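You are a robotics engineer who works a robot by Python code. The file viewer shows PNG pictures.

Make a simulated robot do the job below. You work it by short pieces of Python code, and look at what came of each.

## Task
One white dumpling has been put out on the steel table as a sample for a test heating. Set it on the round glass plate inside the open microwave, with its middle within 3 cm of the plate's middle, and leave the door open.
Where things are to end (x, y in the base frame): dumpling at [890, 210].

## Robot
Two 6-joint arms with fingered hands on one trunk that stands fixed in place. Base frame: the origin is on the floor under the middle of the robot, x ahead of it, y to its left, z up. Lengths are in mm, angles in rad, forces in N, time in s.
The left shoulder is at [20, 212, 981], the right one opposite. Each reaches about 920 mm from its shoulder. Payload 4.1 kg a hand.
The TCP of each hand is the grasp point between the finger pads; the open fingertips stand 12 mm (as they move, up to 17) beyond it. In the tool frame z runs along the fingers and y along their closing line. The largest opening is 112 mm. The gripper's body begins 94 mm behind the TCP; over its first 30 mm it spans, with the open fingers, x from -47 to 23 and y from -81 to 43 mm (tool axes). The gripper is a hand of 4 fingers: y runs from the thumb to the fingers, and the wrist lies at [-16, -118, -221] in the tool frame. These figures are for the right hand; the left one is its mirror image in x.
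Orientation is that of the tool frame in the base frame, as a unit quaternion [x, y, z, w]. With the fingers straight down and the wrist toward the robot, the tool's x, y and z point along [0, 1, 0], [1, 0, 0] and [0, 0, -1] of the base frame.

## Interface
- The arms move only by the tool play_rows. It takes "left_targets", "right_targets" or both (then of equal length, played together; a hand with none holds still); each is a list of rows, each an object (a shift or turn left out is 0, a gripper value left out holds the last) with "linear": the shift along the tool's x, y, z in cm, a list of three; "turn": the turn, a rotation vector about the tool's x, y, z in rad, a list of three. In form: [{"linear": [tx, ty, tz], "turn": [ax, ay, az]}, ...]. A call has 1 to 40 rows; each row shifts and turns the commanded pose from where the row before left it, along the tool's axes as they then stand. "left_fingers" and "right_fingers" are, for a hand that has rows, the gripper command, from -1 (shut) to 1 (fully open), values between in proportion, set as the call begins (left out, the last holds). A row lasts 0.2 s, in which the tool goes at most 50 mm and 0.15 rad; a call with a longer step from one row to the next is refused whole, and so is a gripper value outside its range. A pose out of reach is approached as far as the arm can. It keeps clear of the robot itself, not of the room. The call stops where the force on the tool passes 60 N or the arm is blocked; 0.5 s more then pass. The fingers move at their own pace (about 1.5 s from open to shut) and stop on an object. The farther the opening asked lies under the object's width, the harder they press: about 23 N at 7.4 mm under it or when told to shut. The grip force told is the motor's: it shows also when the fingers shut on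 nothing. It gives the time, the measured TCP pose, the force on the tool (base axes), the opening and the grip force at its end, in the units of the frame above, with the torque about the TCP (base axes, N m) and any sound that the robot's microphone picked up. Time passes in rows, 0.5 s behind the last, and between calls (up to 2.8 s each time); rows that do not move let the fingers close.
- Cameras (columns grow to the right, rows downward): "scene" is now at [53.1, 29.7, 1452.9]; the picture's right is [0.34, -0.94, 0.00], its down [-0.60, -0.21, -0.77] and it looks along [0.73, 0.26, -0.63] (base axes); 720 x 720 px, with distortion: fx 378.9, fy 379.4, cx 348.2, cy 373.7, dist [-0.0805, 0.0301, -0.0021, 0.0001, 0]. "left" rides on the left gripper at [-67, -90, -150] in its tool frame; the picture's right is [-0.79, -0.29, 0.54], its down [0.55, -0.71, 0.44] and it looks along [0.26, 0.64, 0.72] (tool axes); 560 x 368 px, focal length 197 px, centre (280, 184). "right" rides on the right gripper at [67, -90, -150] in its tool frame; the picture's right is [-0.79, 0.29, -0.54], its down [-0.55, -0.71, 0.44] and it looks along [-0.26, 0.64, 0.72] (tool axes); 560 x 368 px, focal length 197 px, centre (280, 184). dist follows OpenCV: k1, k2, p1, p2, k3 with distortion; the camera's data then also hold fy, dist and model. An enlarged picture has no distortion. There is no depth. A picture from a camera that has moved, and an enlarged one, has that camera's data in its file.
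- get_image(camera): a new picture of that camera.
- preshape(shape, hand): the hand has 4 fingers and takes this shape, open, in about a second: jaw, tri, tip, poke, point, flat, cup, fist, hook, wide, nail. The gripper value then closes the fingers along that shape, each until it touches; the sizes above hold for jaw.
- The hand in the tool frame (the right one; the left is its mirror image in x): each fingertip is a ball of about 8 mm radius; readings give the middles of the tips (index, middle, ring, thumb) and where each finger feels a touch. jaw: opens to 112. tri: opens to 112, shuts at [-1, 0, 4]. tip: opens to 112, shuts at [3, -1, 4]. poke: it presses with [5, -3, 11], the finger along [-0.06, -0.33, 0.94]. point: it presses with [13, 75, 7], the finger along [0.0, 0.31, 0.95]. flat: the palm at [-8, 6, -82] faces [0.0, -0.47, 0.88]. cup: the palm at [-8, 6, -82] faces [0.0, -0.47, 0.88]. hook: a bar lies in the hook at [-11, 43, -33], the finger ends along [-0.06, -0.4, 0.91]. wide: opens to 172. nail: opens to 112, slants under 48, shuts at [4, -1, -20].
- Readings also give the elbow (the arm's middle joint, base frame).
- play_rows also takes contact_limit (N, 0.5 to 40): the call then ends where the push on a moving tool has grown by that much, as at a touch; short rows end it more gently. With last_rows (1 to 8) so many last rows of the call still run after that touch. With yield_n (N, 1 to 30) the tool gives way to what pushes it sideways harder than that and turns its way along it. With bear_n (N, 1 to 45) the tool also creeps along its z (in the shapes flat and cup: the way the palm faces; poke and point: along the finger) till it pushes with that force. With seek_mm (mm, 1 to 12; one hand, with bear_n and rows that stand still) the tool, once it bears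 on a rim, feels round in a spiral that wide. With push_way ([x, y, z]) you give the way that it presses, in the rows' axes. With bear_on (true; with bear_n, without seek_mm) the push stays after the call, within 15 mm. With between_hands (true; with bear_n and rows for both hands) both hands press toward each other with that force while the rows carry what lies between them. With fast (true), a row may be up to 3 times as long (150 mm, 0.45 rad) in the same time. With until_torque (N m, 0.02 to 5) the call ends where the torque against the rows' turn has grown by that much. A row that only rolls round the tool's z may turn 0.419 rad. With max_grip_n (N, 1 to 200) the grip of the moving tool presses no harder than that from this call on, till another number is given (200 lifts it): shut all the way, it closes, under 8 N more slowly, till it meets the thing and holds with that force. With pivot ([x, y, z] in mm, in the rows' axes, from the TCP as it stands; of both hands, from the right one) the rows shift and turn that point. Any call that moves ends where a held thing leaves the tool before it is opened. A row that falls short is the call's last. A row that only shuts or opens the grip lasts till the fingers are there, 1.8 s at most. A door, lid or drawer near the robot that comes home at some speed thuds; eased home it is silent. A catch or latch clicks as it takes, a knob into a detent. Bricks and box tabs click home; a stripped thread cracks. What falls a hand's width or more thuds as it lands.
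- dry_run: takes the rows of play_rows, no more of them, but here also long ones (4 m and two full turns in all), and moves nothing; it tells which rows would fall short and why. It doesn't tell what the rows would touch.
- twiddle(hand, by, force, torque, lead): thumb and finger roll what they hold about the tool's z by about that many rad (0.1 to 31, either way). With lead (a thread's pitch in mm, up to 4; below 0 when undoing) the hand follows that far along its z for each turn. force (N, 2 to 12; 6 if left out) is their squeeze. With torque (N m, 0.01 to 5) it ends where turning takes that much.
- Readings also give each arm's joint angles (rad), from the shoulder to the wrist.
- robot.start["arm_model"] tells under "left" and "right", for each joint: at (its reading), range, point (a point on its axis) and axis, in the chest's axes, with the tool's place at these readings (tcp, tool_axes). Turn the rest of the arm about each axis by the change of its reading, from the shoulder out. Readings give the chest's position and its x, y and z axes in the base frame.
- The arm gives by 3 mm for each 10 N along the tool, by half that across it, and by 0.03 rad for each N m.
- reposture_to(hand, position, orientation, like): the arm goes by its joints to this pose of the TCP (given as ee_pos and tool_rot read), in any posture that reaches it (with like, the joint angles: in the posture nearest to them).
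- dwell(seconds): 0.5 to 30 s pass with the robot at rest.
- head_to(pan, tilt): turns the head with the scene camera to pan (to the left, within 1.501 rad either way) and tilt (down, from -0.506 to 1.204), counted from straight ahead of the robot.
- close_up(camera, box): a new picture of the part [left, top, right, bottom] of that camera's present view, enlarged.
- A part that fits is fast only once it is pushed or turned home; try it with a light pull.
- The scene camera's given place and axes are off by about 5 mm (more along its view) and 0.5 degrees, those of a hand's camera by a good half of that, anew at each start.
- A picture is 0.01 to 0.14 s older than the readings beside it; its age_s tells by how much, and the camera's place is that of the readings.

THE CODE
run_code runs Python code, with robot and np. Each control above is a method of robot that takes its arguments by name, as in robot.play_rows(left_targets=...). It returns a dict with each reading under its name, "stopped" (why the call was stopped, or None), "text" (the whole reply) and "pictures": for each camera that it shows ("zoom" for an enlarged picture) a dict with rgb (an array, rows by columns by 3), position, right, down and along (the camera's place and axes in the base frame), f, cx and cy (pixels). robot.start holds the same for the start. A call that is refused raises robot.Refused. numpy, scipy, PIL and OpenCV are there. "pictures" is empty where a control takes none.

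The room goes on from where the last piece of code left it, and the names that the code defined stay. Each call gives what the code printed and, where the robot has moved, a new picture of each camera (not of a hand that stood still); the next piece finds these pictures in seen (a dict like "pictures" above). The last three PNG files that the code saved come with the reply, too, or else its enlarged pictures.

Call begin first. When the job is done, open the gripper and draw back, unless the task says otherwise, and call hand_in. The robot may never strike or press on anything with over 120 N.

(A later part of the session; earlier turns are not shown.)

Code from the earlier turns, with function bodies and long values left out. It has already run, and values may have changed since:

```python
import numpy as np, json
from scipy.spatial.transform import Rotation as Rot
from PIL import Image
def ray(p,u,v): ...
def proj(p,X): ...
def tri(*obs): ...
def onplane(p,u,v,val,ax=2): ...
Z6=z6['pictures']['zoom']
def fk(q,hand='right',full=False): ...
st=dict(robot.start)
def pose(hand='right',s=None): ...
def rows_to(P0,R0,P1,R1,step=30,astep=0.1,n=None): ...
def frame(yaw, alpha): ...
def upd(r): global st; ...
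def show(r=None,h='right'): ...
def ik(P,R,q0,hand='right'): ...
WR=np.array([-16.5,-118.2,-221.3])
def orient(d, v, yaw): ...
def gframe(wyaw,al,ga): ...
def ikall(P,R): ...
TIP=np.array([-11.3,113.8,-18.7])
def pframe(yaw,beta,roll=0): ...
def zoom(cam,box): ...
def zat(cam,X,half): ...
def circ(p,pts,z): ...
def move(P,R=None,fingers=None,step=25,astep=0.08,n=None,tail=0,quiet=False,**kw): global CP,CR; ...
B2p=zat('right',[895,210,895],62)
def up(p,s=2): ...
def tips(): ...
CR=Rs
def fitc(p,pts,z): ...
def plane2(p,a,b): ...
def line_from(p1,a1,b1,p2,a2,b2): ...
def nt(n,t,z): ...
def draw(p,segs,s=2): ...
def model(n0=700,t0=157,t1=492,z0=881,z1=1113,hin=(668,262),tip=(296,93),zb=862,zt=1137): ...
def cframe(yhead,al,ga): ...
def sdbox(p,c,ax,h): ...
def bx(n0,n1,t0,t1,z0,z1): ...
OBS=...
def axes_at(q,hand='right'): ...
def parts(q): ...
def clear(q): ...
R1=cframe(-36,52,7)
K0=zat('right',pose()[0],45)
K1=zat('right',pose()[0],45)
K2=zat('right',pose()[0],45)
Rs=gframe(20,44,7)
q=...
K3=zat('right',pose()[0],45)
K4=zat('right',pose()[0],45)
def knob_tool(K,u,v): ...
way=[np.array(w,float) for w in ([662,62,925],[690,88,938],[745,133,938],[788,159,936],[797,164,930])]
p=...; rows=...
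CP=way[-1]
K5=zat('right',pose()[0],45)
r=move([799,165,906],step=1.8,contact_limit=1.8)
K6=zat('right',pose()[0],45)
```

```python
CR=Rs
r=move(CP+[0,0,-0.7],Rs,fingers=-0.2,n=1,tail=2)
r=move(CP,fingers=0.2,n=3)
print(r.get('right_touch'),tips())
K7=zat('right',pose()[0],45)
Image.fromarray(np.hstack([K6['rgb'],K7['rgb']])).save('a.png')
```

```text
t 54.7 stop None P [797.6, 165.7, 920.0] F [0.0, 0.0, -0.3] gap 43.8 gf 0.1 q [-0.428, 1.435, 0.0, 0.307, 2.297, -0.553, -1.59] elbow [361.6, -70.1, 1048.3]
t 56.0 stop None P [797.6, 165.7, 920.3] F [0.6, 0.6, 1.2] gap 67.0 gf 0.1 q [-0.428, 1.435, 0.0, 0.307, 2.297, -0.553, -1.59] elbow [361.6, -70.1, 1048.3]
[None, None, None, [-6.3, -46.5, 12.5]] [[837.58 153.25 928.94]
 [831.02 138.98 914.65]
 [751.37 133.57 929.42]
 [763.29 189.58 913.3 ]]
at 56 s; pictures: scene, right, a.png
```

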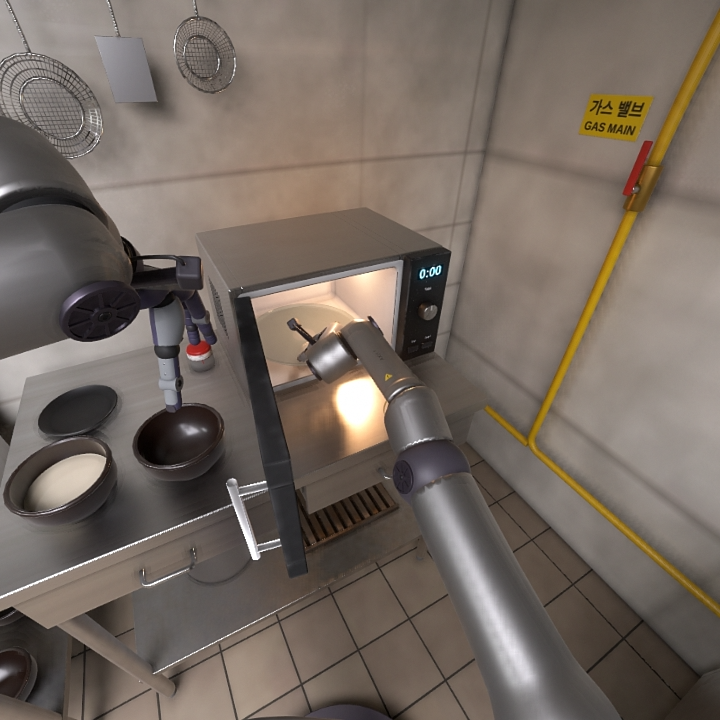

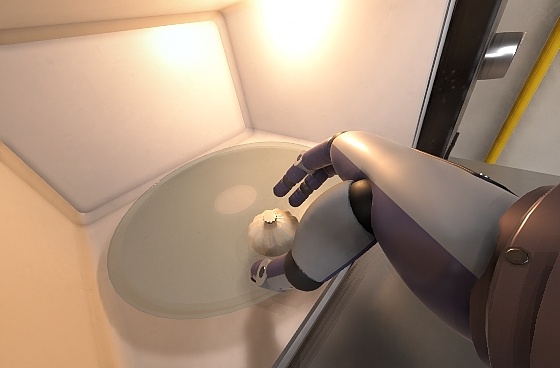

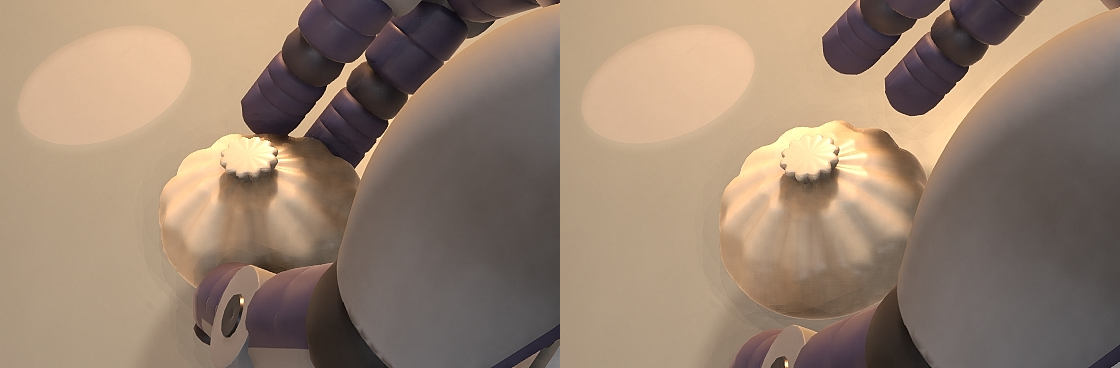

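```python
r=move(CP+[-9,-10,20],step=6)
V1=zat('right',[800,167,910],45)
r=move([740,115,948],step=15)
V2=zat('right',[840,185,900],60)
r=move([620,20,980],step=25)
V3=zat('scene',[850,190,900],45);V4=zat('left',[850,190,900],35);V5=zat('right',[850,190,900],50)
Image.fromarray(np.vstack([np.hstack([V1['rgb'],V2['rgb']]),np.hstack([V4['rgb'],V5['rgb']])])).save('a.png');Image.fromarray(V3['rgb']).save('b.png')
```

```text
t 57.4 stop None P [788.4, 155.0, 941.0] F [0.4, -0.3, -0.5] gap 67.4 gf 0.1 q [-0.438, 1.321, 0.0, 0.48, 2.21, -0.524, -1.487] elbow [355.7, -82.9, 1088.3]
t 58.8 stop None P [740.9, 116.9, 948.4] F [-0.6, 0.0, 0.1] gap 67.4 gf 0.1 q [-0.464, 1.063, 0.0, 0.981, 1.773, -0.443, -0.986] elbow [328.2, -119.5, 1173.4]
t 60.6 stop None P [619.7, 21.2, 980.0] F [-0.1, 0.1, 0.1] gap 67.4 gf 0.0 q [-0.504, 0.648, 0.0, 1.693, 1.218, -0.504, -0.344] elbow [242.7, -192.7, 1277.8]
at 61 s; pictures: scene, right, a.png, b.png
```

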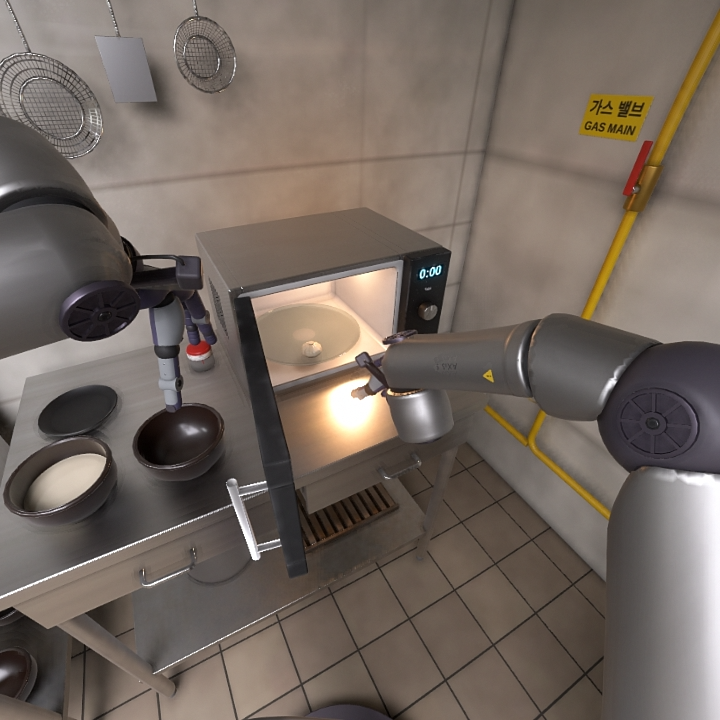

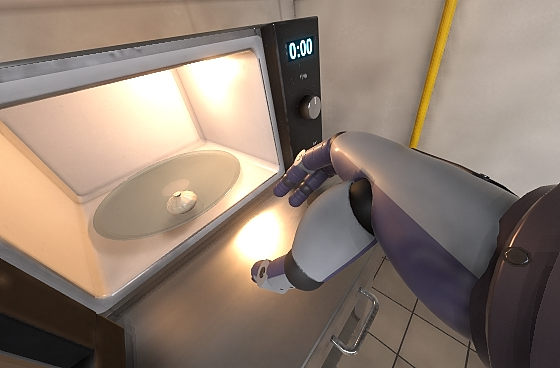

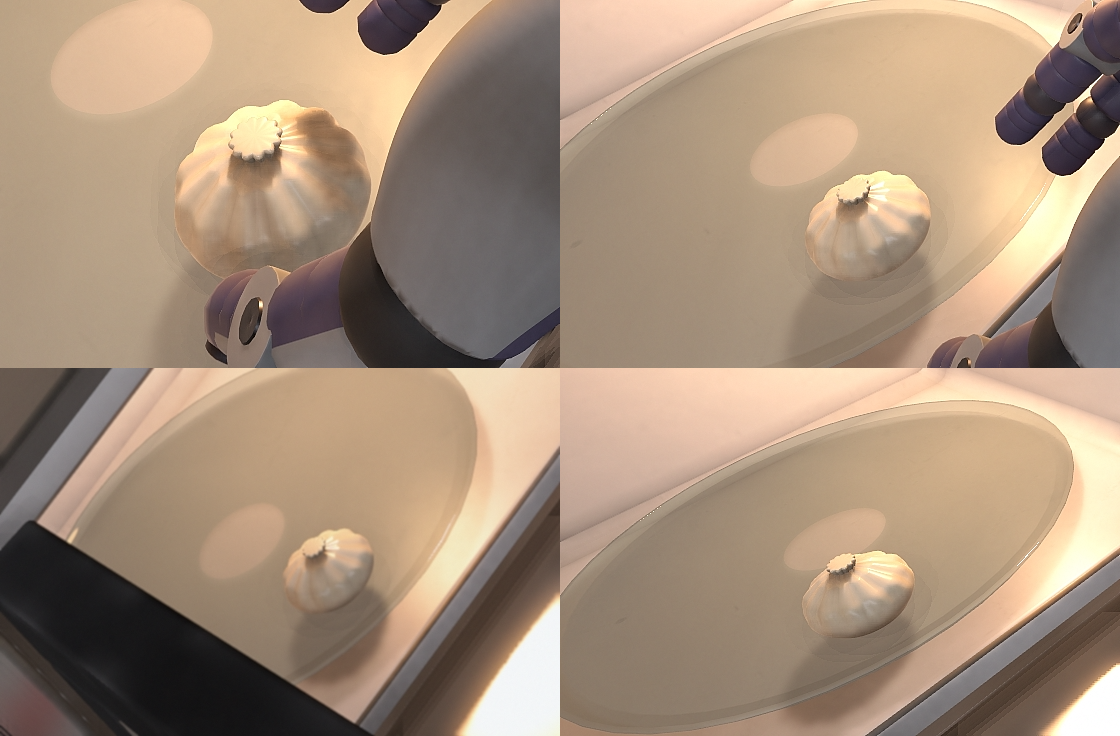

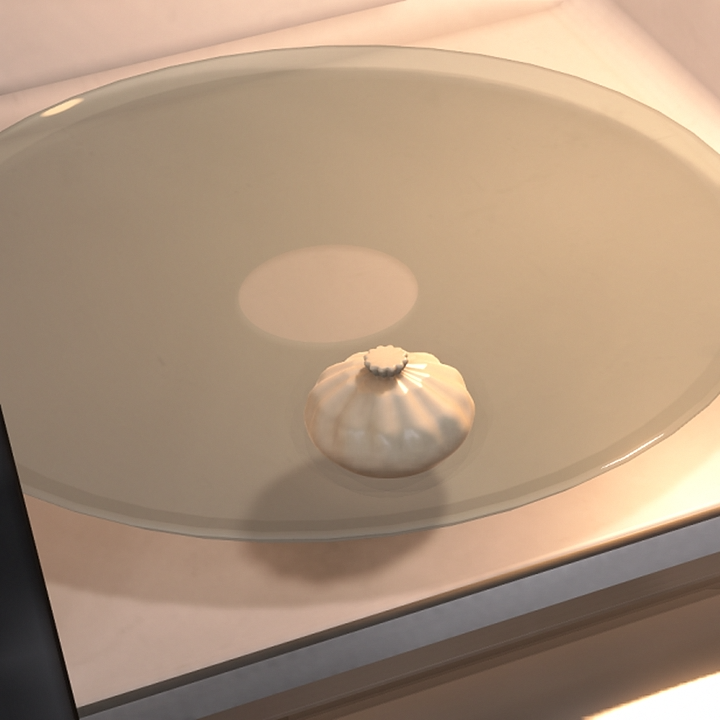

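```python
print('knob',tri((V1,255,138),(V2,853-560,190),(V5,841-560,564-368),(K7,809-560,158)),tri((V1,255,138),(V2,853-560,190),(V5,841-560,564-368),(V4,314,546-368),(V3,386,360)))
print('hub',tri((V1,132,55),(V2,804-560,150),(V5,835-560,540-368),(K7,668-560,84),(B2p,288,195.5),(Z6,360,122)),tri((V1,132,55),(V2,244,150),(V5,275,172),(V4,243,541-368),(V3,328,294)))
print('body',tri((V1,273,193),(V2,868-560,224),(V5,858-560,594-368),(V4,328,571-368),(V3,390,414)))
for z in (905,909): print(z,fitc(V2,[(807-560,235),(818-560,266),(850-560,280),(885-560,274),(915-560,250),(930-560,215)],z)[0],fitc(V3,[(304,415),(320,452),(355,473),(395,478),(440,463),(468,435),(476,408)],z)[0])
rimV5=[(1073,462),(1040,415),(965,400),(860,420),(750,460),(640,520),(565,588),(650,733),(800,710),(950,630),(1045,538)]
for z in (898,901,904): print(z,circ(V5,[(a-560,b-368) for a,b in rimV5],z))
```

```text
knob (array([804.5, 170.9, 924.9]), [np.float64(1.1), np.float64(0.8), np.float64(1.3), np.float64(0.1)]) (array([801.5, 170.7, 930.1]), [np.float64(1.3), np.float64(1.5), np.float64(4.2), np.float64(1.4), np.float64(5.7)])
hub (array([897.3, 210.6, 885.2]), [np.float64(1.1), np.float64(0.5), np.float64(2.1), np.float64(0.4), np.float64(2.1), np.float64(2.0)]) (array([897. , 210.4, 887.8]), [np.float64(1.9), np.float64(2.2), np.float64(4.2), np.float64(2.0), np.float64(6.9)])
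body (array([797.8, 170.1, 913.2]), [np.float64(1.3), np.float64(1.1), np.float64(4.1), np.float64(1.2), np.float64(5.3)])
905 [802.84 171.09  26.48] [811.63 175.66  26.96]
909 [798.68 169.99  25.86] [806.19 174.43  26.78]
898 (array([889.21, 206.22, 148.11]), np.float64(4.7112684423781275))
901 (array([883.86, 203.79, 146.1 ]), np.float64(4.648245210970913))
904 (array([878.5 , 201.36, 144.08]), np.float64(4.64904883496925))
at 61 s; pictures: none, as the robot has not moved
```

```python
C=np.array([894,209,897.]);D3=np.array([802,170.5,897.]);u=(C-D3)/np.linalg.norm(C-D3);print(u)
for beta,yaw,roll in ((22,20,0),(20,20,0),(20,20,4),(21,17,2)):
    R=pframe(yaw,beta,roll);q=np.array([-.5,.9,0,1.6,1.0,-.4,-1.1]);print(beta,yaw,roll)
    for s,z in ((300,960),(220,935),(150,916),(110,911),(70,910),(50,909),(34,909),(26,909)):
        T=C-u*s;T[2]=z;q,e=ik(T-R@TIP,R,q);c=clear(q);k=min(c,key=lambda a:c[a][1]);print('  ',s,q,round(e,1),k,c[k],c['house'])
```

```text
[0.92 0.39 0.  ]
22 20 0
   300 [-0.67  0.69  0.    1.88  1.12 -0.51 -1.1 ] 0.0 cam ('door', 5) ('door', 34)
   220 [-0.59  0.87  0.    1.57  1.27 -0.42 -1.34] 0.0 cam ('door', 6) ('door', 49)
   150 [-0.51  1.04  0.    1.23  1.61 -0.34 -1.77] 0.0 cam ('door', 6) ('door', 56)
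   110 [-0.47  1.15  0.    1.01  1.93 -0.33 -2.13] 0.0 cam ('door', 7) ('door', 48)
   70 [-0.43  1.28  0.    0.75  2.27 -0.37 -2.51] 0.0 cam ('door', 7) ('door', 42)
   50 [-0.42  1.37  0.    0.56  2.44 -0.42 -2.71] 0.0 cam ('door', 7) ('door', 40)
   34 [-0.41  1.49  0.    0.31  2.61 -0.53 -2.89] 0.0 cam ('door', 7) ('door', 38)
   26 [-0.4   1.58  0.    0.12  2.69 -0.6  -2.99] 3.4 cam ('door', 8) ('door', 39)
20 20 0
   300 [-0.69  0.7   0.    1.92  1.   -0.56 -0.96] 0.0 cam ('door', 5) ('door', 26)
   220 [-0.61  0.88  0.    1.6   1.11 -0.46 -1.17] 0.0 cam ('door', 6) ('door', 38)
   150 [-0.53  1.05  0.    1.25  1.43 -0.35 -1.57] 0.0 cam ('door', 6) ('door', 61)
   110 [-0.48  1.15  0.    1.03  1.76 -0.31 -1.95] 0.0 cam ('door', 7) ('door', 52)
   70 [-0.44  1.27  0.    0.77  2.15 -0.33 -2.39] 0.0 cam ('door', 7) ('door', 43)
   50 [-0.42  1.36  0.    0.6   2.35 -0.37 -2.61] 0.0 cam ('door', 7) ('door', 41)
   34 [-0.41  1.46  0.    0.4   2.53 -0.44 -2.81] 0.0 cam ('door', 7) ('door', 39)
   26 [-0.4   1.59  0.    0.12  2.67 -0.56 -2.98] 0.2 cam ('door', 7) ('door', 38)
20 20 4
   300 [-0.69  0.7   0.    1.92  0.98 -0.55 -0.88] 0.0 cam ('door', 3) ('door', 25)
   220 [-0.61  0.88  0.    1.6   1.1  -0.44 -1.09] 0.0 cam ('door', 4) ('door', 38)
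   150 [-0.53  1.05  0.    1.25  1.43 -0.34 -1.5 ] 0.0 cam ('door', 4) ('door', 61)
   110 [-0.48  1.15  0.    1.03  1.78 -0.3  -1.9 ] 0.0 cam ('door', 5) ('door', 51)
   70 [-0.43  1.27  0.    0.77  2.18 -0.32 -2.35] 0.0 cam ('door', 5) ('door', 43)
   50 [-0.42  1.36  0.    0.61  2.38 -0.36 -2.57] 0.0 cam ('door', 5) ('door', 40)
   34 [-0.41  1.46  0.    0.4   2.55 -0.43 -2.76] 0.0 cam ('door', 5) ('door', 39)
   26 [-0.4   1.59  0.    0.12  2.7  -0.56 -2.93] 0.2 cam ('door', 5) ('door', 38)
21 17 2
   300 [-0.7   0.71  0.    1.88  1.13 -0.58 -1.02] 0.0 cam ('door', -8) ('door', 18)
   220 [-0.62  0.89  0.    1.56  1.25 -0.48 -1.23] 0.0 cam ('door', -7) ('door', 31)
   150 [-0.55  1.06  0.    1.22  1.54 -0.4  -1.61] 0.0 cam ('door', -7) ('door', 43)
   110 [-0.5   1.16  0.    1.    1.81 -0.38 -1.94] 0.0 cam ('door', -6) ('door', 36)
   70 [-0.46  1.29  0.    0.72  2.15 -0.4  -2.32] 0.0 cam ('door', -6) ('door', 29)
   50 [-0.45  1.39  0.    0.54  2.33 -0.45 -2.53] 0.0 cam ('door', -6) ('door', 26)
   34 [-0.43  1.52  0.    0.26  2.52 -0.55 -2.74] 0.0 cam ('door', -6) ('door', 24)
   26 [-0.42  1.6   0.    0.1   2.6  -0.6  -2.84] 4.1 cam ('door', -5) ('door', 25)
at 61 s; pictures: none, as the robot has not moved
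```

```python
for beta,yaw,roll in ((23,26,0),(24,26,0),(22,27,0)):
    R=pframe(yaw,beta,roll);q=np.array([-.47,1.36,0,.9,-1.4,.25,1.2]);print(beta,yaw,roll)
    for s,z in ((24,909),(34,909),(50,909),(70,910),(90,910),(110,911),(135,913),(150,916),(190,935),(230,960),(280,990),(330,1020)):
        T=C-u*s;T[2]=z;q,e=ik(T-R@TIP,R,q);c=clear(q);k=min(c,key=lambda a:c[a][1]);print('  ',s,q,round(e,1),k,c[k],c['house'],c['fore'],c['hand'])
```

```text
23 26 0
   24 [-0.52  1.47  0.    0.57 -0.76  0.38  0.53] 0.0 hand ('sill', 21) ('door', 39) ('door', 37) ('sill', 21)
   34 [-0.48  1.35  0.    0.87 -1.24  0.25  1.  ] 0.0 hand ('sill', 21) ('door', 60) ('door', 58) ('sill', 21)
   50 [-0.43  1.27  0.    1.07 -1.75  0.2   1.49] 0.0 hand ('sill', 21) ('table', 78) ('table', 76) ('sill', 21)
   70 [-0.4   1.2   0.    1.2  -2.1   0.2   1.83] 0.0 hand ('sill', 26) ('table', 81) ('table', 79) ('sill', 26)
   90 [-0.38  1.14  0.    1.31 -2.33  0.22  2.05] 0.0 cam ('door', 31) ('door', 80) ('table', 83) ('sill', 35)
   110 [-0.37  1.09  0.    1.41 -2.48  0.25  2.2 ] 0.0 cam ('door', 31) ('door', 77) ('table', 91) ('sill', 49)
   135 [-0.37  1.03  0.    1.52 -2.61  0.29  2.33] 0.0 cam ('door', 31) ('door', 74) ('table', 103) ('table', 57)
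   150 [-0.37  0.99  0.    1.59 -2.66  0.32  2.38] 0.0 cam ('door', 31) ('door', 73) ('table', 112) ('table', 60)
   190 [-0.37  0.88  0.    1.76 -2.71  0.38  2.44] 0.0 cam ('door', 31) ('door', 72) ('door', 138) ('table', 79)
   230 [-0.39  0.76  0.    1.92 -2.72  0.41  2.46] 0.0 cam ('door', 30) ('door', 71) ('door', 138) ('door', 94)
   280 [-0.42  0.61  0.    2.09 -2.69  0.44  2.46] 0.0 cam ('door', 30) ('door', 71) ('door', 138) ('door', 94)
   330 [-0.45  0.46  0.    2.25 -2.63  0.45  2.43] 0.0 cam ('door', 29) ('door', 72) ('door', 140) ('door', 93)
24 26 0
   24 [-0.53  1.53  0.    0.39 -0.6   0.49  0.36] 0.8 hand ('sill', 23) ('door', 34) ('door', 32) ('sill', 23)
   34 [-0.5   1.37  0.    0.8  -1.02  0.3   0.79] 0.0 hand ('sill', 23) ('door', 50) ('door', 48) ('sill', 23)
   50 [-0.45  1.27  0.    1.05 -1.56  0.22  1.32] 0.0 hand ('sill', 23) ('door', 78) ('door', 76) ('sill', 23)
   70 [-0.42  1.2   0.    1.2  -1.96  0.21  1.71] 0.0 hand ('sill', 28) ('table', 85) ('table', 83) ('sill', 28)
   90 [-0.4   1.14  0.    1.31 -2.22  0.22  1.95] 0.0 cam ('door', 31) ('door', 82) ('table', 87) ('sill', 37)
   110 [-0.38  1.09  0.    1.41 -2.39  0.24  2.12] 0.0 cam ('door', 31) ('door', 78) ('table', 94) ('sill', 50)
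   135 [-0.37  1.02  0.    1.52 -2.54  0.28  2.26] 0.0 cam ('door', 31) ('door', 75) ('table', 106) ('table', 59)
   150 [-0.37  0.99  0.    1.59 -2.59  0.31  2.32] 0.0 cam ('door', 31) ('door', 74) ('table', 115) ('table', 62)
   190 [-0.38  0.87  0.    1.76 -2.66  0.36  2.39] 0.0 cam ('door', 30) ('door', 72) ('door', 136) ('table', 81)
   230 [-0.4   0.75  0.    1.92 -2.67  0.39  2.42] 0.0 cam ('door', 30) ('door', 72) ('door', 137) ('door', 94)
   280 [-0.42  0.6   0.    2.09 -2.64  0.42  2.42] 0.0 cam ('door', 30) ('door', 71) ('door', 136) ('door', 94)
   330 [-0.46  0.45  0.    2.24 -2.58  0.43  2.39] 0.0 cam ('door', 29) ('door', 73) ('door', 138) ('door', 93)
22 27 0
   24 [-0.5   1.44  0.    0.67 -0.88  0.3   0.63] 0.0 hand ('sill', 19) ('door', 48) ('door', 46) ('sill', 19)
   34 [-0.45  1.34  0.    0.92 -1.42  0.2   1.16] 0.0 hand ('sill', 19) ('door', 75) ('door', 73) ('sill', 19)
   50 [-0.41  1.27  0.    1.08 -1.92  0.17  1.63] 0.0 hand ('sill', 19) ('table', 73) ('table', 71) ('sill', 19)
   70 [-0.38  1.2   0.    1.19 -2.25  0.18  1.95] 0.0 hand ('sill', 25) ('table', 77) ('table', 75) ('sill', 25)
   90 [-0.36  1.15  0.    1.3  -2.47  0.2   2.16] 0.0 hand ('sill', 34) ('door', 83) ('table', 81) ('sill', 34)
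   110 [-0.35  1.09  0.    1.39 -2.61  0.24  2.3 ] 0.0 cam ('door', 35) ('door', 80) ('table', 89) ('sill', 48)
   135 [-0.35  1.03  0.    1.51 -2.72  0.29  2.41] 0.0 cam ('door', 35) ('door', 78) ('table', 101) ('table', 55)
   150 [-0.35  0.99  0.    1.58 -2.76  0.31  2.45] 0.0 cam ('door', 35) ('door', 77) ('table', 110) ('table', 58)
   190 [-0.36  0.88  0.    1.76 -2.8   0.37  2.5 ] 0.0 cam ('door', 35) ('door', 76) ('door', 146) ('table', 77)
   230 [-0.37  0.76  0.    1.91 -2.8   0.41  2.52] 0.0 cam ('door', 34) ('door', 75) ('door', 146) ('door', 96)
   280 [-0.4   0.61  0.    2.09 -2.78  0.44  2.52] 0.0 cam ('door', 34) ('door', 75) ('door', 145) ('door', 96)
   330 [-0.43  0.46  0.    2.24 -2.73  0.45  2.49] 0.0 cam ('door', 34) ('door', 75) ('door', 147) ('door', 96)
at 61 s; pictures: none, as the robot has not moved
```

```python
Rp=pframe(26,23,0)
Pa=np.array([540,-110,1030.])
qa,e=ik(Pa,Rs,st['right_joint angles']);print(qa,e,clear(qa))
Tb=np.array([590,-90,1045.]);Pb=Tb-Rp@TIP
qb,e=ik(Pb,Rp,[-.45,.46,0,2.25,-2.63,.45,2.43]);print(Pb,qb,e)
for s in np.linspace(0,1,11):
    q=qa+(qb-qa)*s;p,T,pts=fk(q,full=True);c=clear(q);k=min(c,key=lambda a:c[a][1])
    tp=p+T@TIP
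    print(round(s,1),'tcp',p.round(),'tip',tp.round(),round(min(sdbox(tp[None],*b)[0] for b in OBS.values())),'wr',pts[5].round(),k,c[k])
```

```text
[-0.34  0.24  0.    2.03  1.16 -0.36 -0.4 ] 2.370855916578723e-13 {'house': ('door', 226), 'fore': ('door', 224), 'upper': ('door', 343), 'cam': ('door', 206), 'flange': ('door', 238), 'hand': ('table', 231)}
[ 492.7  -123.51  991.74] [-0.09  0.18  0.    2.25 -2.86  0.12  2.38] 20.238022324791988
0.0 tcp [ 540. -110. 1030.] tip [ 624. -187. 1049.] 205 wr [ 336. -184. 1156.] cam ('door', 206)
0.1 tcp [ 553. -119. 1044.] tip [ 644. -185. 1073.] 217 wr [ 348. -212. 1155.] cam ('door', 223)
0.2 tcp [ 559. -120. 1054.] tip [ 655. -173. 1090.] 201 wr [ 362. -234. 1161.] fore ('door', 236)
0.3 tcp [ 557. -117. 1059.] tip [ 659. -156. 1098.] 188 wr [ 375. -248. 1173.] fore ('door', 242)
0.4 tcp [ 551. -114. 1058.] tip [ 657. -138. 1097.] 182 wr [ 386. -253. 1186.] cam ('door', 245)
0.5 tcp [ 543. -112. 1051.] tip [ 651. -124. 1090.] 183 wr [ 392. -249. 1199.] cam ('door', 239)
0.6 tcp [ 533. -113. 1042.] tip [ 643. -113. 1079.] 188 wr [ 393. -239. 1208.] cam ('door', 228)
0.7 tcp [ 523. -115. 1031.] tip [ 633. -107. 1067.] 196 wr [ 388. -224. 1212.] cam ('door', 213)
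0.8 tcp [ 514. -118. 1019.] tip [ 622. -102. 1057.] 206 wr [ 376. -209. 1209.] cam ('door', 196)
0.9 tcp [ 504. -119. 1008.] tip [ 610.  -96. 1049.] 200 wr [ 360. -197. 1198.] cam ('door', 182)
1.0 tcp [ 493. -119.  996.] tip [ 594.  -87. 1043.] 194 wr [ 339. -190. 1182.] cam ('door', 172)
at 61 s; pictures: none, as the robot has not moved
```

```python
Rb=pframe(8,27,0);Tb=np.array([600,-60,1040.]);Pb=Tb-Rb@TIP
qb,e=ik(Pb,Rb,[-.45,.46,0,2.25,-2.3,.45,2.2]);print(Pb,qb,e)
for s in np.linspace(0,1,6):
    q=qa+(qb-qa)*s;p,T,pts=fk(q,full=True);c=clear(q);k=min(c,key=lambda a:c[a][1]);tp=p+T@TIP
    print(round(s,1),'tcp',p.round(),'tip',tp.round(),round(min(sdbox(tp[None],*b)[0] for b in OBS.values())),'wr',pts[5].round(),k,c[k])
T1=C-u*260;T1[2]=975;P1=T1-Rp@TIP;q=qb
for s in np.linspace(0,1,8):
    R=Rb@Rot.from_rotvec(s*Rot.from_matrix(Rb.T@Rp).as_rotvec()).as_matrix();q,e=ik(Pb+(P1-Pb)*s,R,q);c=clear(q);k=min(c,key=lambda a:c[a][1]);print(q,round(e,1),k,c[k])
```

```text
[493.67 -62.28 993.99] [-0.43  0.28  0.    2.35 -2.11  0.53  2.11] 2.703755389754754e-13
0.0 tcp [ 540. -110. 1030.] tip [ 624. -187. 1049.] 205 wr [ 336. -184. 1156.] cam ('door', 206)
0.2 tcp [ 525.  -74. 1029.] tip [ 629. -122. 1050.] 200 wr [ 351. -205. 1154.] cam ('door', 201)
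0.4 tcp [ 492.  -56. 1004.] tip [ 605.  -77. 1016.] 166 wr [ 369. -204. 1166.] cam ('door', 187)
0.6 tcp [470. -67. 977.] tip [585. -74. 981.] 132 wr [ 376. -178. 1182.] cam ('door', 163)
0.8 tcp [475. -81. 970.] tip [590. -86. 986.] 138 wr [ 364. -137. 1188.] cam ('door', 133)
1.0 tcp [494. -62. 994.] tip [ 600.  -60. 1040.] 190 wr [ 328.  -98. 1180.] cam ('door', 95)
[-0.43  0.28  0.    2.35 -2.11  0.53  2.11] 0.0 cam ('door', 95)
[-0.42  0.33  0.    2.32 -2.21  0.52  2.18] 0.0 cam ('door', 85)
[-0.41  0.39  0.    2.28 -2.31  0.51  2.24] 0.0 cam ('door', 75)
[-0.41  0.45  0.    2.24 -2.4   0.5   2.3 ] 0.0 cam ('door', 66)
[-0.41  0.5   0.    2.2  -2.49  0.49  2.35] 0.0 cam ('door', 57)
[-0.4   0.56  0.    2.15 -2.57  0.47  2.39] 0.0 cam ('door', 47)
[-0.4   0.62  0.    2.09 -2.64  0.46  2.43] 0.0 cam ('door', 39)
[-0.4   0.67  0.    2.03 -2.72  0.44  2.47] 0.0 cam ('door', 30)
at 61 s; pictures: none, as the robot has not moved
```

```python
r=move(Pa,Rs,step=30,fingers=1)
r=upd(robot.preshape(shape='flat',hand='right'))
r=upd(robot.reposture_to(hand='right',position=Pb.tolist(),orientation=Rot.from_matrix(Rb).as_quat().tolist(),like=qb.tolist()));show()
CP,CR=Pb.copy(),Rb.copy()
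print(st['right_fingertips'],tips())
```

```text
t 62.3 stop None P [540.1, -109.9, 1030.5] F [-0.1, 0.4, -0.2] gap 111.7 gf 0.0 q [-0.351, 0.244, 0.0, 2.026, 1.166, -0.372, -0.401] elbow [136.5, -292.1, 1324.5]
t 67.6 stop None P [493.0, -62.5, 995.0] F [-0.4, -0.9, 0.3] gap 0.1 gf 0.1 q [-0.426, 0.276, 0.0, 2.349, -2.105, 0.529, 2.107] elbow [145.5, -281.0, 1327.8]
[[16.7, 106.6, -27.8], [-11.1, 118.1, -22.9], [-39.4, 109.6, -28.0], [44.8, 62.4, -52.6]] [[ 586.82  -33.41 1047.6 ]
 [ 602.56  -59.45 1045.82]
 [ 596.71  -88.7  1048.91]
 [ 534.78  -11.59 1060.8 ]]
at 68 s; pictures: scene, right
```

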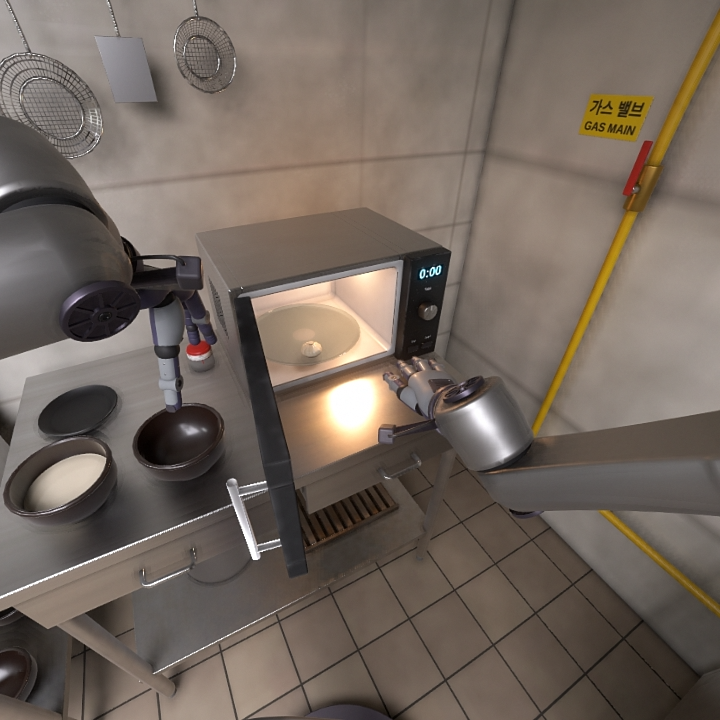

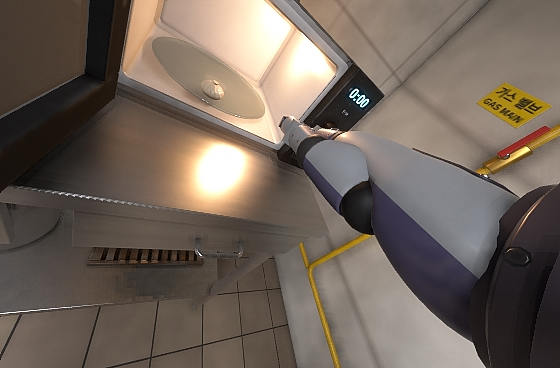

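```python
upv=Rp.T@[0,0,1];print(upv)
for f in (0.85,0.7,1.0):
    r=move(CP,fingers=f,n=4,quiet=True);ft=np.array(st['right_fingertips'])
    print(f,ft.tolist(),'height',ft@upv,'reach',np.linalg.norm(ft-WR,axis=1))
W1=zat('scene',CP+[10,0,50],60);W2=zat('left',CP+[10,0,50],80)
Image.fromarray(W1['rgb']).save('a.png');Image.fromarray(up(W2)).save('b.png')
```

```text
[-0.01  0.31 -0.95]
0.85 [[16.7, 106.6, -27.8], [-11.1, 118.1, -22.9], [-39.4, 109.6, -28.0], [44.8, 62.4, -52.6]] height [59.48 58.59 60.98 69.11] reach [298.46 308.59 299.64 254.62]
0.7 [[16.7, 106.6, -27.8], [-11.1, 118.1, -22.9], [-39.4, 109.6, -28.0], [44.8, 62.4, -52.6]] height [59.48 58.59 60.98 69.11] reach [298.46 308.59 299.64 254.62]
1.0 [[16.7, 106.6, -27.8], [-11.1, 118.1, -22.9], [-39.4, 109.6, -28.0], [44.8, 62.4, -52.6]] height [59.48 58.59 60.98 69.11] reach [298.46 308.59 299.64 254.62]
at 85 s; pictures: scene, a.png, b.png
```

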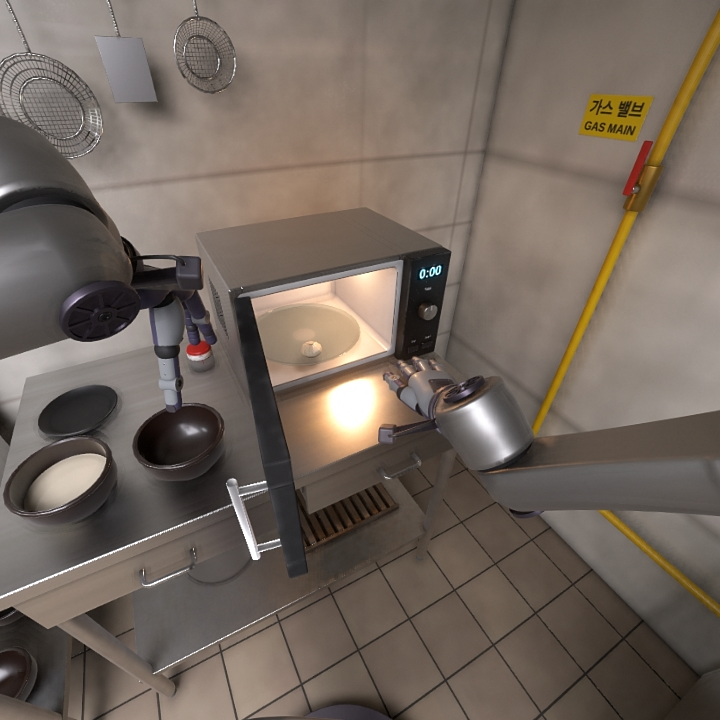

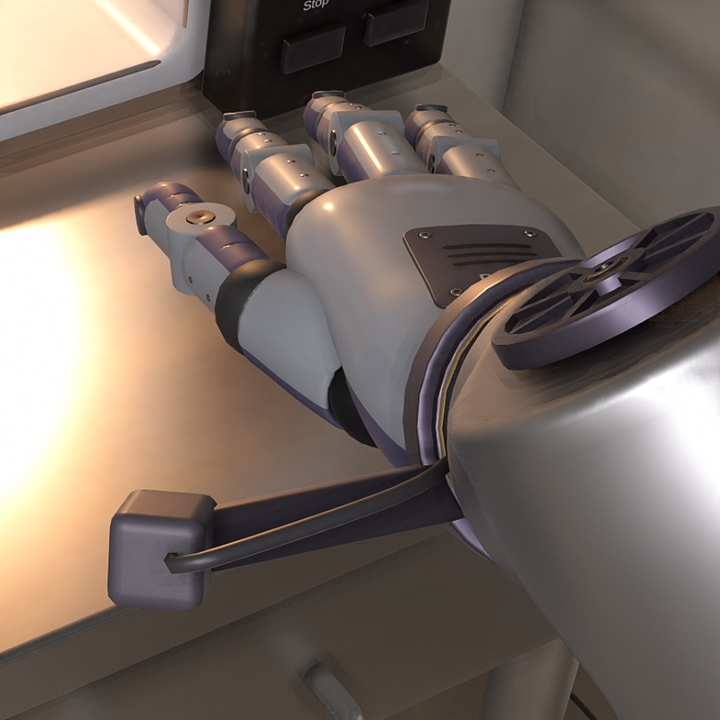

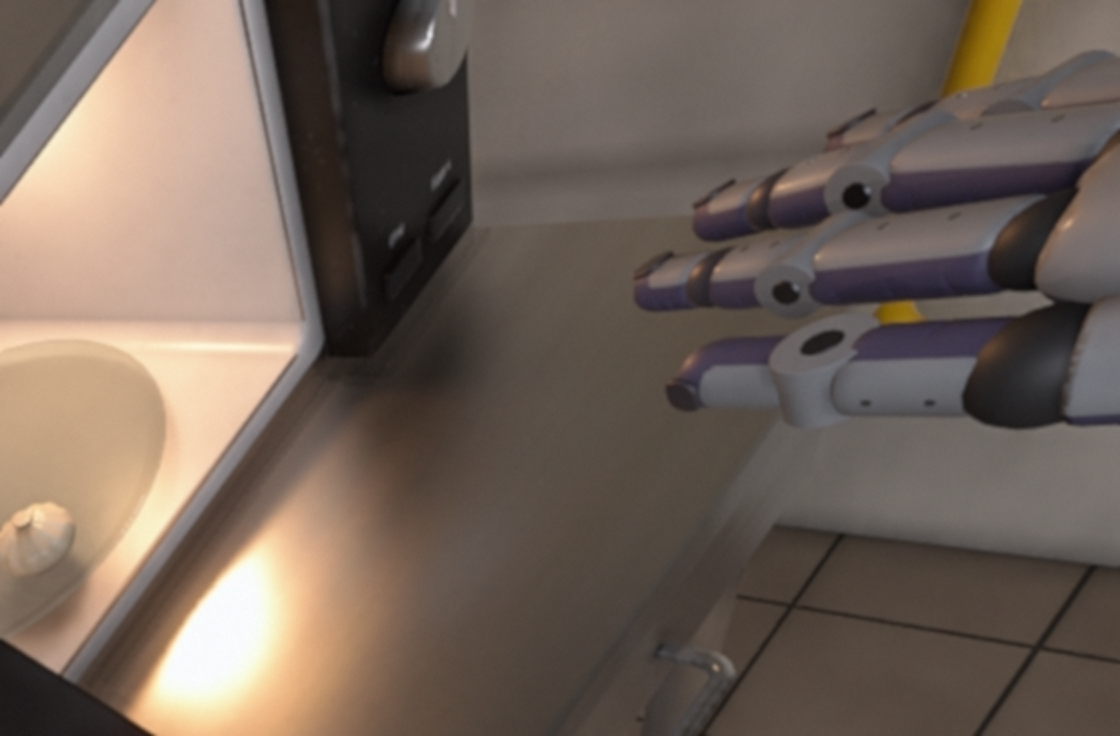

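```python
TIP2=np.array([-11.1,118.1,-22.9])
def tipto(T,R=None,**kw):
    R=CR if R is None else R
    return move(np.array(T,float)-R@TIP2,R,**kw)
def online(s,z,lat=0):
    T=C-u*s+np.array([-u[1],u[0],0])*lat;T[2]=z;return T
q=np.array(st['right_joint angles'])
for s,z in ((230,960),(205,900),(205,860)):
    q,e=ik(online(s,z,-10)-Rp@TIP2,Rp,q);print(q,round(e,1),clear(q))
r=tipto(online(230,960,-10),Rp,step=20,astep=0.05)
r=tipto(online(205,900,-10),step=10,contact_limit=3)
print(tips())
```

```text
[-0.36  0.75  0.    1.93 -2.77  0.41  2.49] 0.0 {'house': ('door', 81), 'fore': ('door', 150), 'upper': ('door', 245), 'cam': ('door', 41), 'flange': ('door', 106), 'hand': ('table', 99)}
[-0.32  0.91  0.    1.83 -2.86  0.46  2.56] 1.6 {'house': ('door', 78), 'fore': ('table', 130), 'upper': ('door', 221), 'cam': ('door', 39), 'flange': ('table', 58), 'hand': ('table', 39)}
[-0.31  0.99  0.    1.82 -2.86  0.53  2.56] 7.0 {'house': ('door', 72), 'fore': ('table', 103), 'upper': ('door', 210), 'cam': ('door', 35), 'flange': ('table', 20), 'hand': ('table', 0)}
t 87.5 stop None P [584.8, 77.6, 901.9] F [0.1, 0.2, 1.2] gap 0.1 gf 0.1 q [-0.365, 0.754, 0.0, 1.925, -2.766, 0.41, 2.492] elbow [282.7, -201.4, 1249.1]
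t 90.5 stop None P [609.1, 86.4, 841.4] F [-0.1, 0.1, -0.5] gap 0.1 gf 0.1 q [-0.323, 0.913, 0.0, 1.826, -2.868, 0.461, 2.56] elbow [323.1, -184.1, 1199.0]
[[685.79 141.5  900.54]
 [708.87 121.61 899.71]
 [712.14  91.91 902.23]
 [628.83 145.93 910.21]]
at 91 s; pictures: scene, right
```

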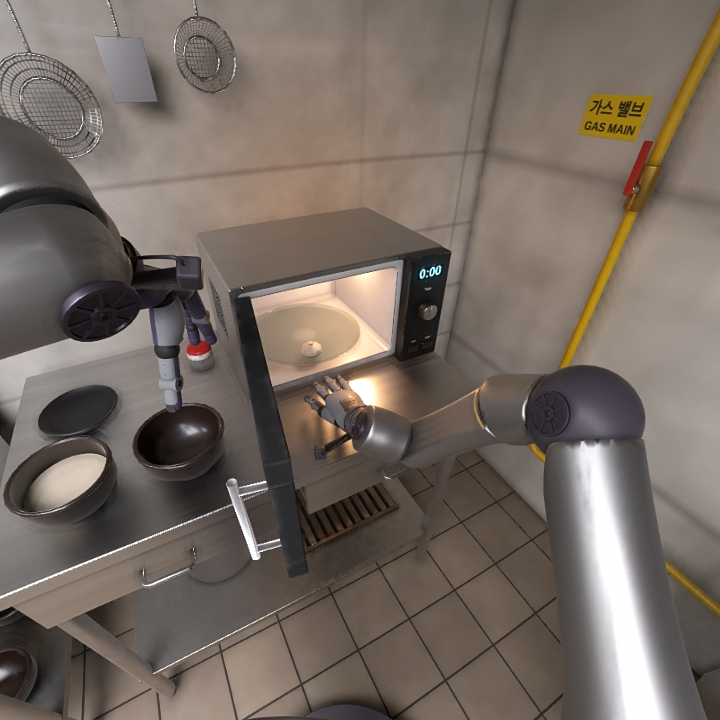

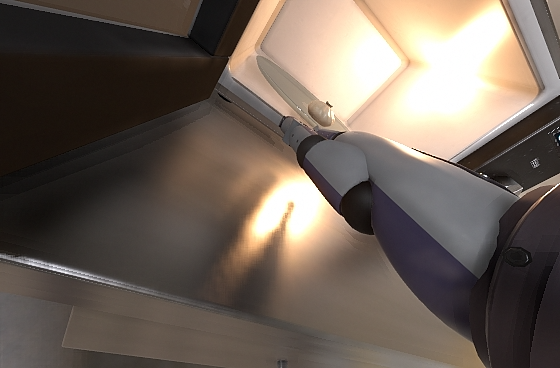

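```python
X1=zat('right',[810,175,905],30)
Rt=pframe(19,23,0);q=np.array(st['right_joint angles'])
for z in (890,860):
    q,e=ik(online(205,z,-42)-Rt@TIP2,Rt,q);print(q,round(e,1),clear(q))
assert e<1
r=tipto(online(205,885,-42),Rt,step=8,astep=0.03,contact_limit=3)
r=tipto(online(205,855,-42),step=1.5,contact_limit=2.2)
print(tips(),r.get('right_touch'),r['right_ft_torque'])
Image.fromarray(up(X1)).save('a.png')
```

```text
[-0.32  0.93  0.    1.86 -2.74  0.57  2.53] 0.0 {'house': ('door', 79), 'fore': ('table', 125), 'upper': ('door', 218), 'cam': ('door', 44), 'flange': ('table', 48), 'hand': ('table', 29)}
[-0.3   0.99  0.    1.85 -2.8   0.61  2.58] 0.0 {'house': ('door', 78), 'fore': ('table', 106), 'upper': ('door', 213), 'cam': ('table', 43), 'flange': ('table', 18), 'hand': ('table', -1)}
t 92.0 stop None P [617.9, 69.6, 827.5] F [-0.8, 0.5, 0.6] gap 0.1 gf 0.0 q [-0.321, 0.937, 0.0, 1.861, -2.747, 0.571, 2.538] elbow [325.4, -181.4, 1193.0]
t 96.5 stop None P [617.6, 69.7, 796.8] F [-0.2, 0.1, 1.7] gap 0.1 gf 0.0 q [-0.298, 0.997, 0.0, 1.854, -2.81, 0.62, 2.585] elbow [336.3, -176.5, 1175.9]
[[700.35 114.44 856.51]
 [721.37  92.14 855.9 ]
 [720.34  61.96 857.89]
 [644.35 125.83 866.09]] [[17.2, 105.4, -20.5], [-10.8, 116.9, -17.2], None, None] [0.07, -0.17, -0.02]
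at 97 s; pictures: scene, right, a.png
```

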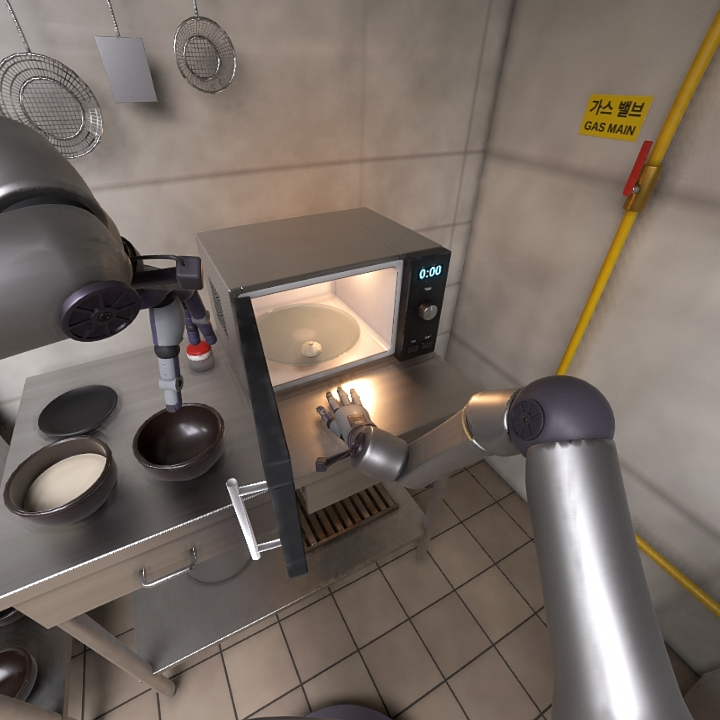

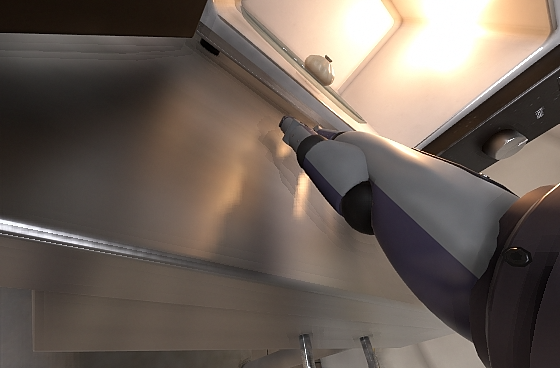

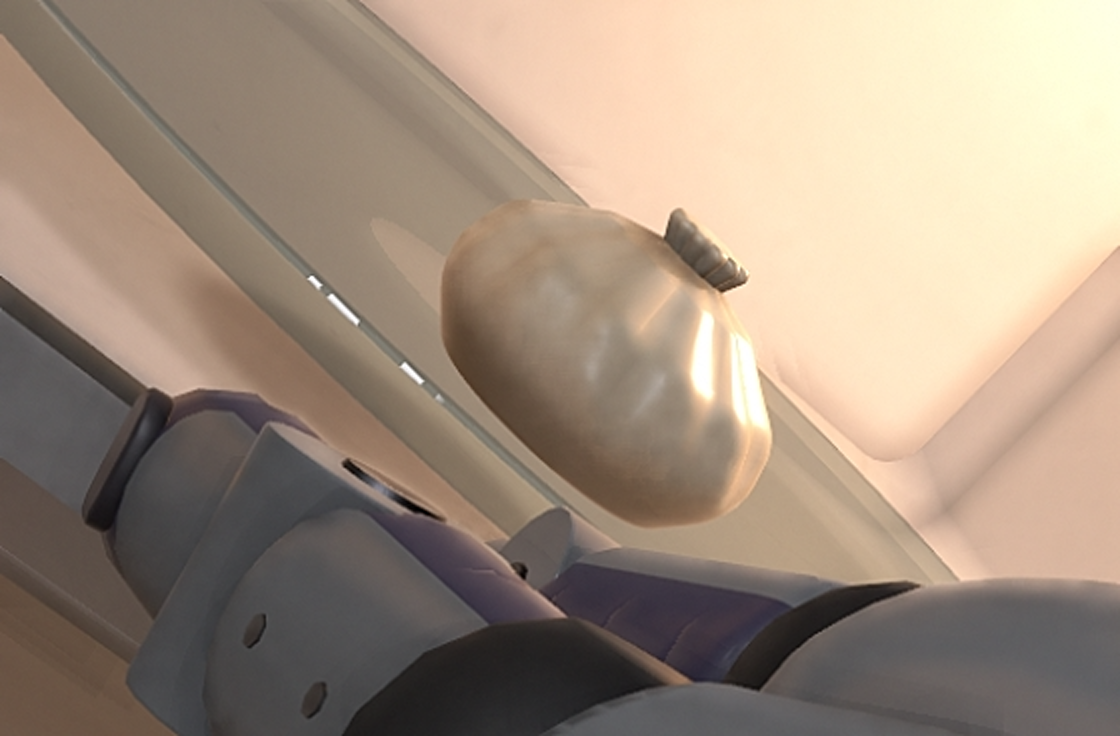

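```python
X2=zat('right',[810,175,905],30);print(X2['position'])
segs=[]
for z,c in ((897,(255,0,0)),(902,(0,255,0)),(910,(0,0,255)),(920,(255,0,255))):
    for a in range(0,360,20):
        f=lambda a,rad,c0:np.r_[c0[:2]+rad*np.array([np.cos(np.radians(a)),np.sin(np.radians(a))]),z]
        if z==902: segs.append((f(a,148,C),f(a+20,148,C),c))
        else: segs.append((f(a,26,D3),f(a+20,26,D3),c))
Image.fromarray(np.vstack([draw(X2,segs),draw(X1,segs)])).save('a.png')
r=tipto(online(205,915,-35),step=12)
r=tipto(online(165,918,0),Rp,step=10,astep=0.03,contact_limit=3)
print(tips())
Y1=zat('scene',[820,175,910],45);Image.fromarray(Y1['rgb']).save('b.png')
```

```text
[471.4  92.6 910.9]
t 98.2 stop None P [613.4, 75.1, 856.6] F [0.7, -0.3, -0.3] gap 0.1 gf 0.0 q [-0.36, 0.881, 0.0, 1.873, -2.658, 0.534, 2.477] elbow [308.9, -179.9, 1214.3]
t 100.4 stop None P [641.4, 110.8, 860.4] F [-0.3, 0.5, 0.0] gap 0.1 gf 0.0 q [-0.36, 0.958, 0.0, 1.669, -2.731, 0.361, 2.445] elbow [325.8, -169.9, 1192.8]
[[717.77 165.78 920.07]
 [740.53 146.44 919.92]
 [744.22 116.24 921.61]
 [660.76 170.03 929.57]]
at 100 s; pictures: scene, right, a.png, b.png
```

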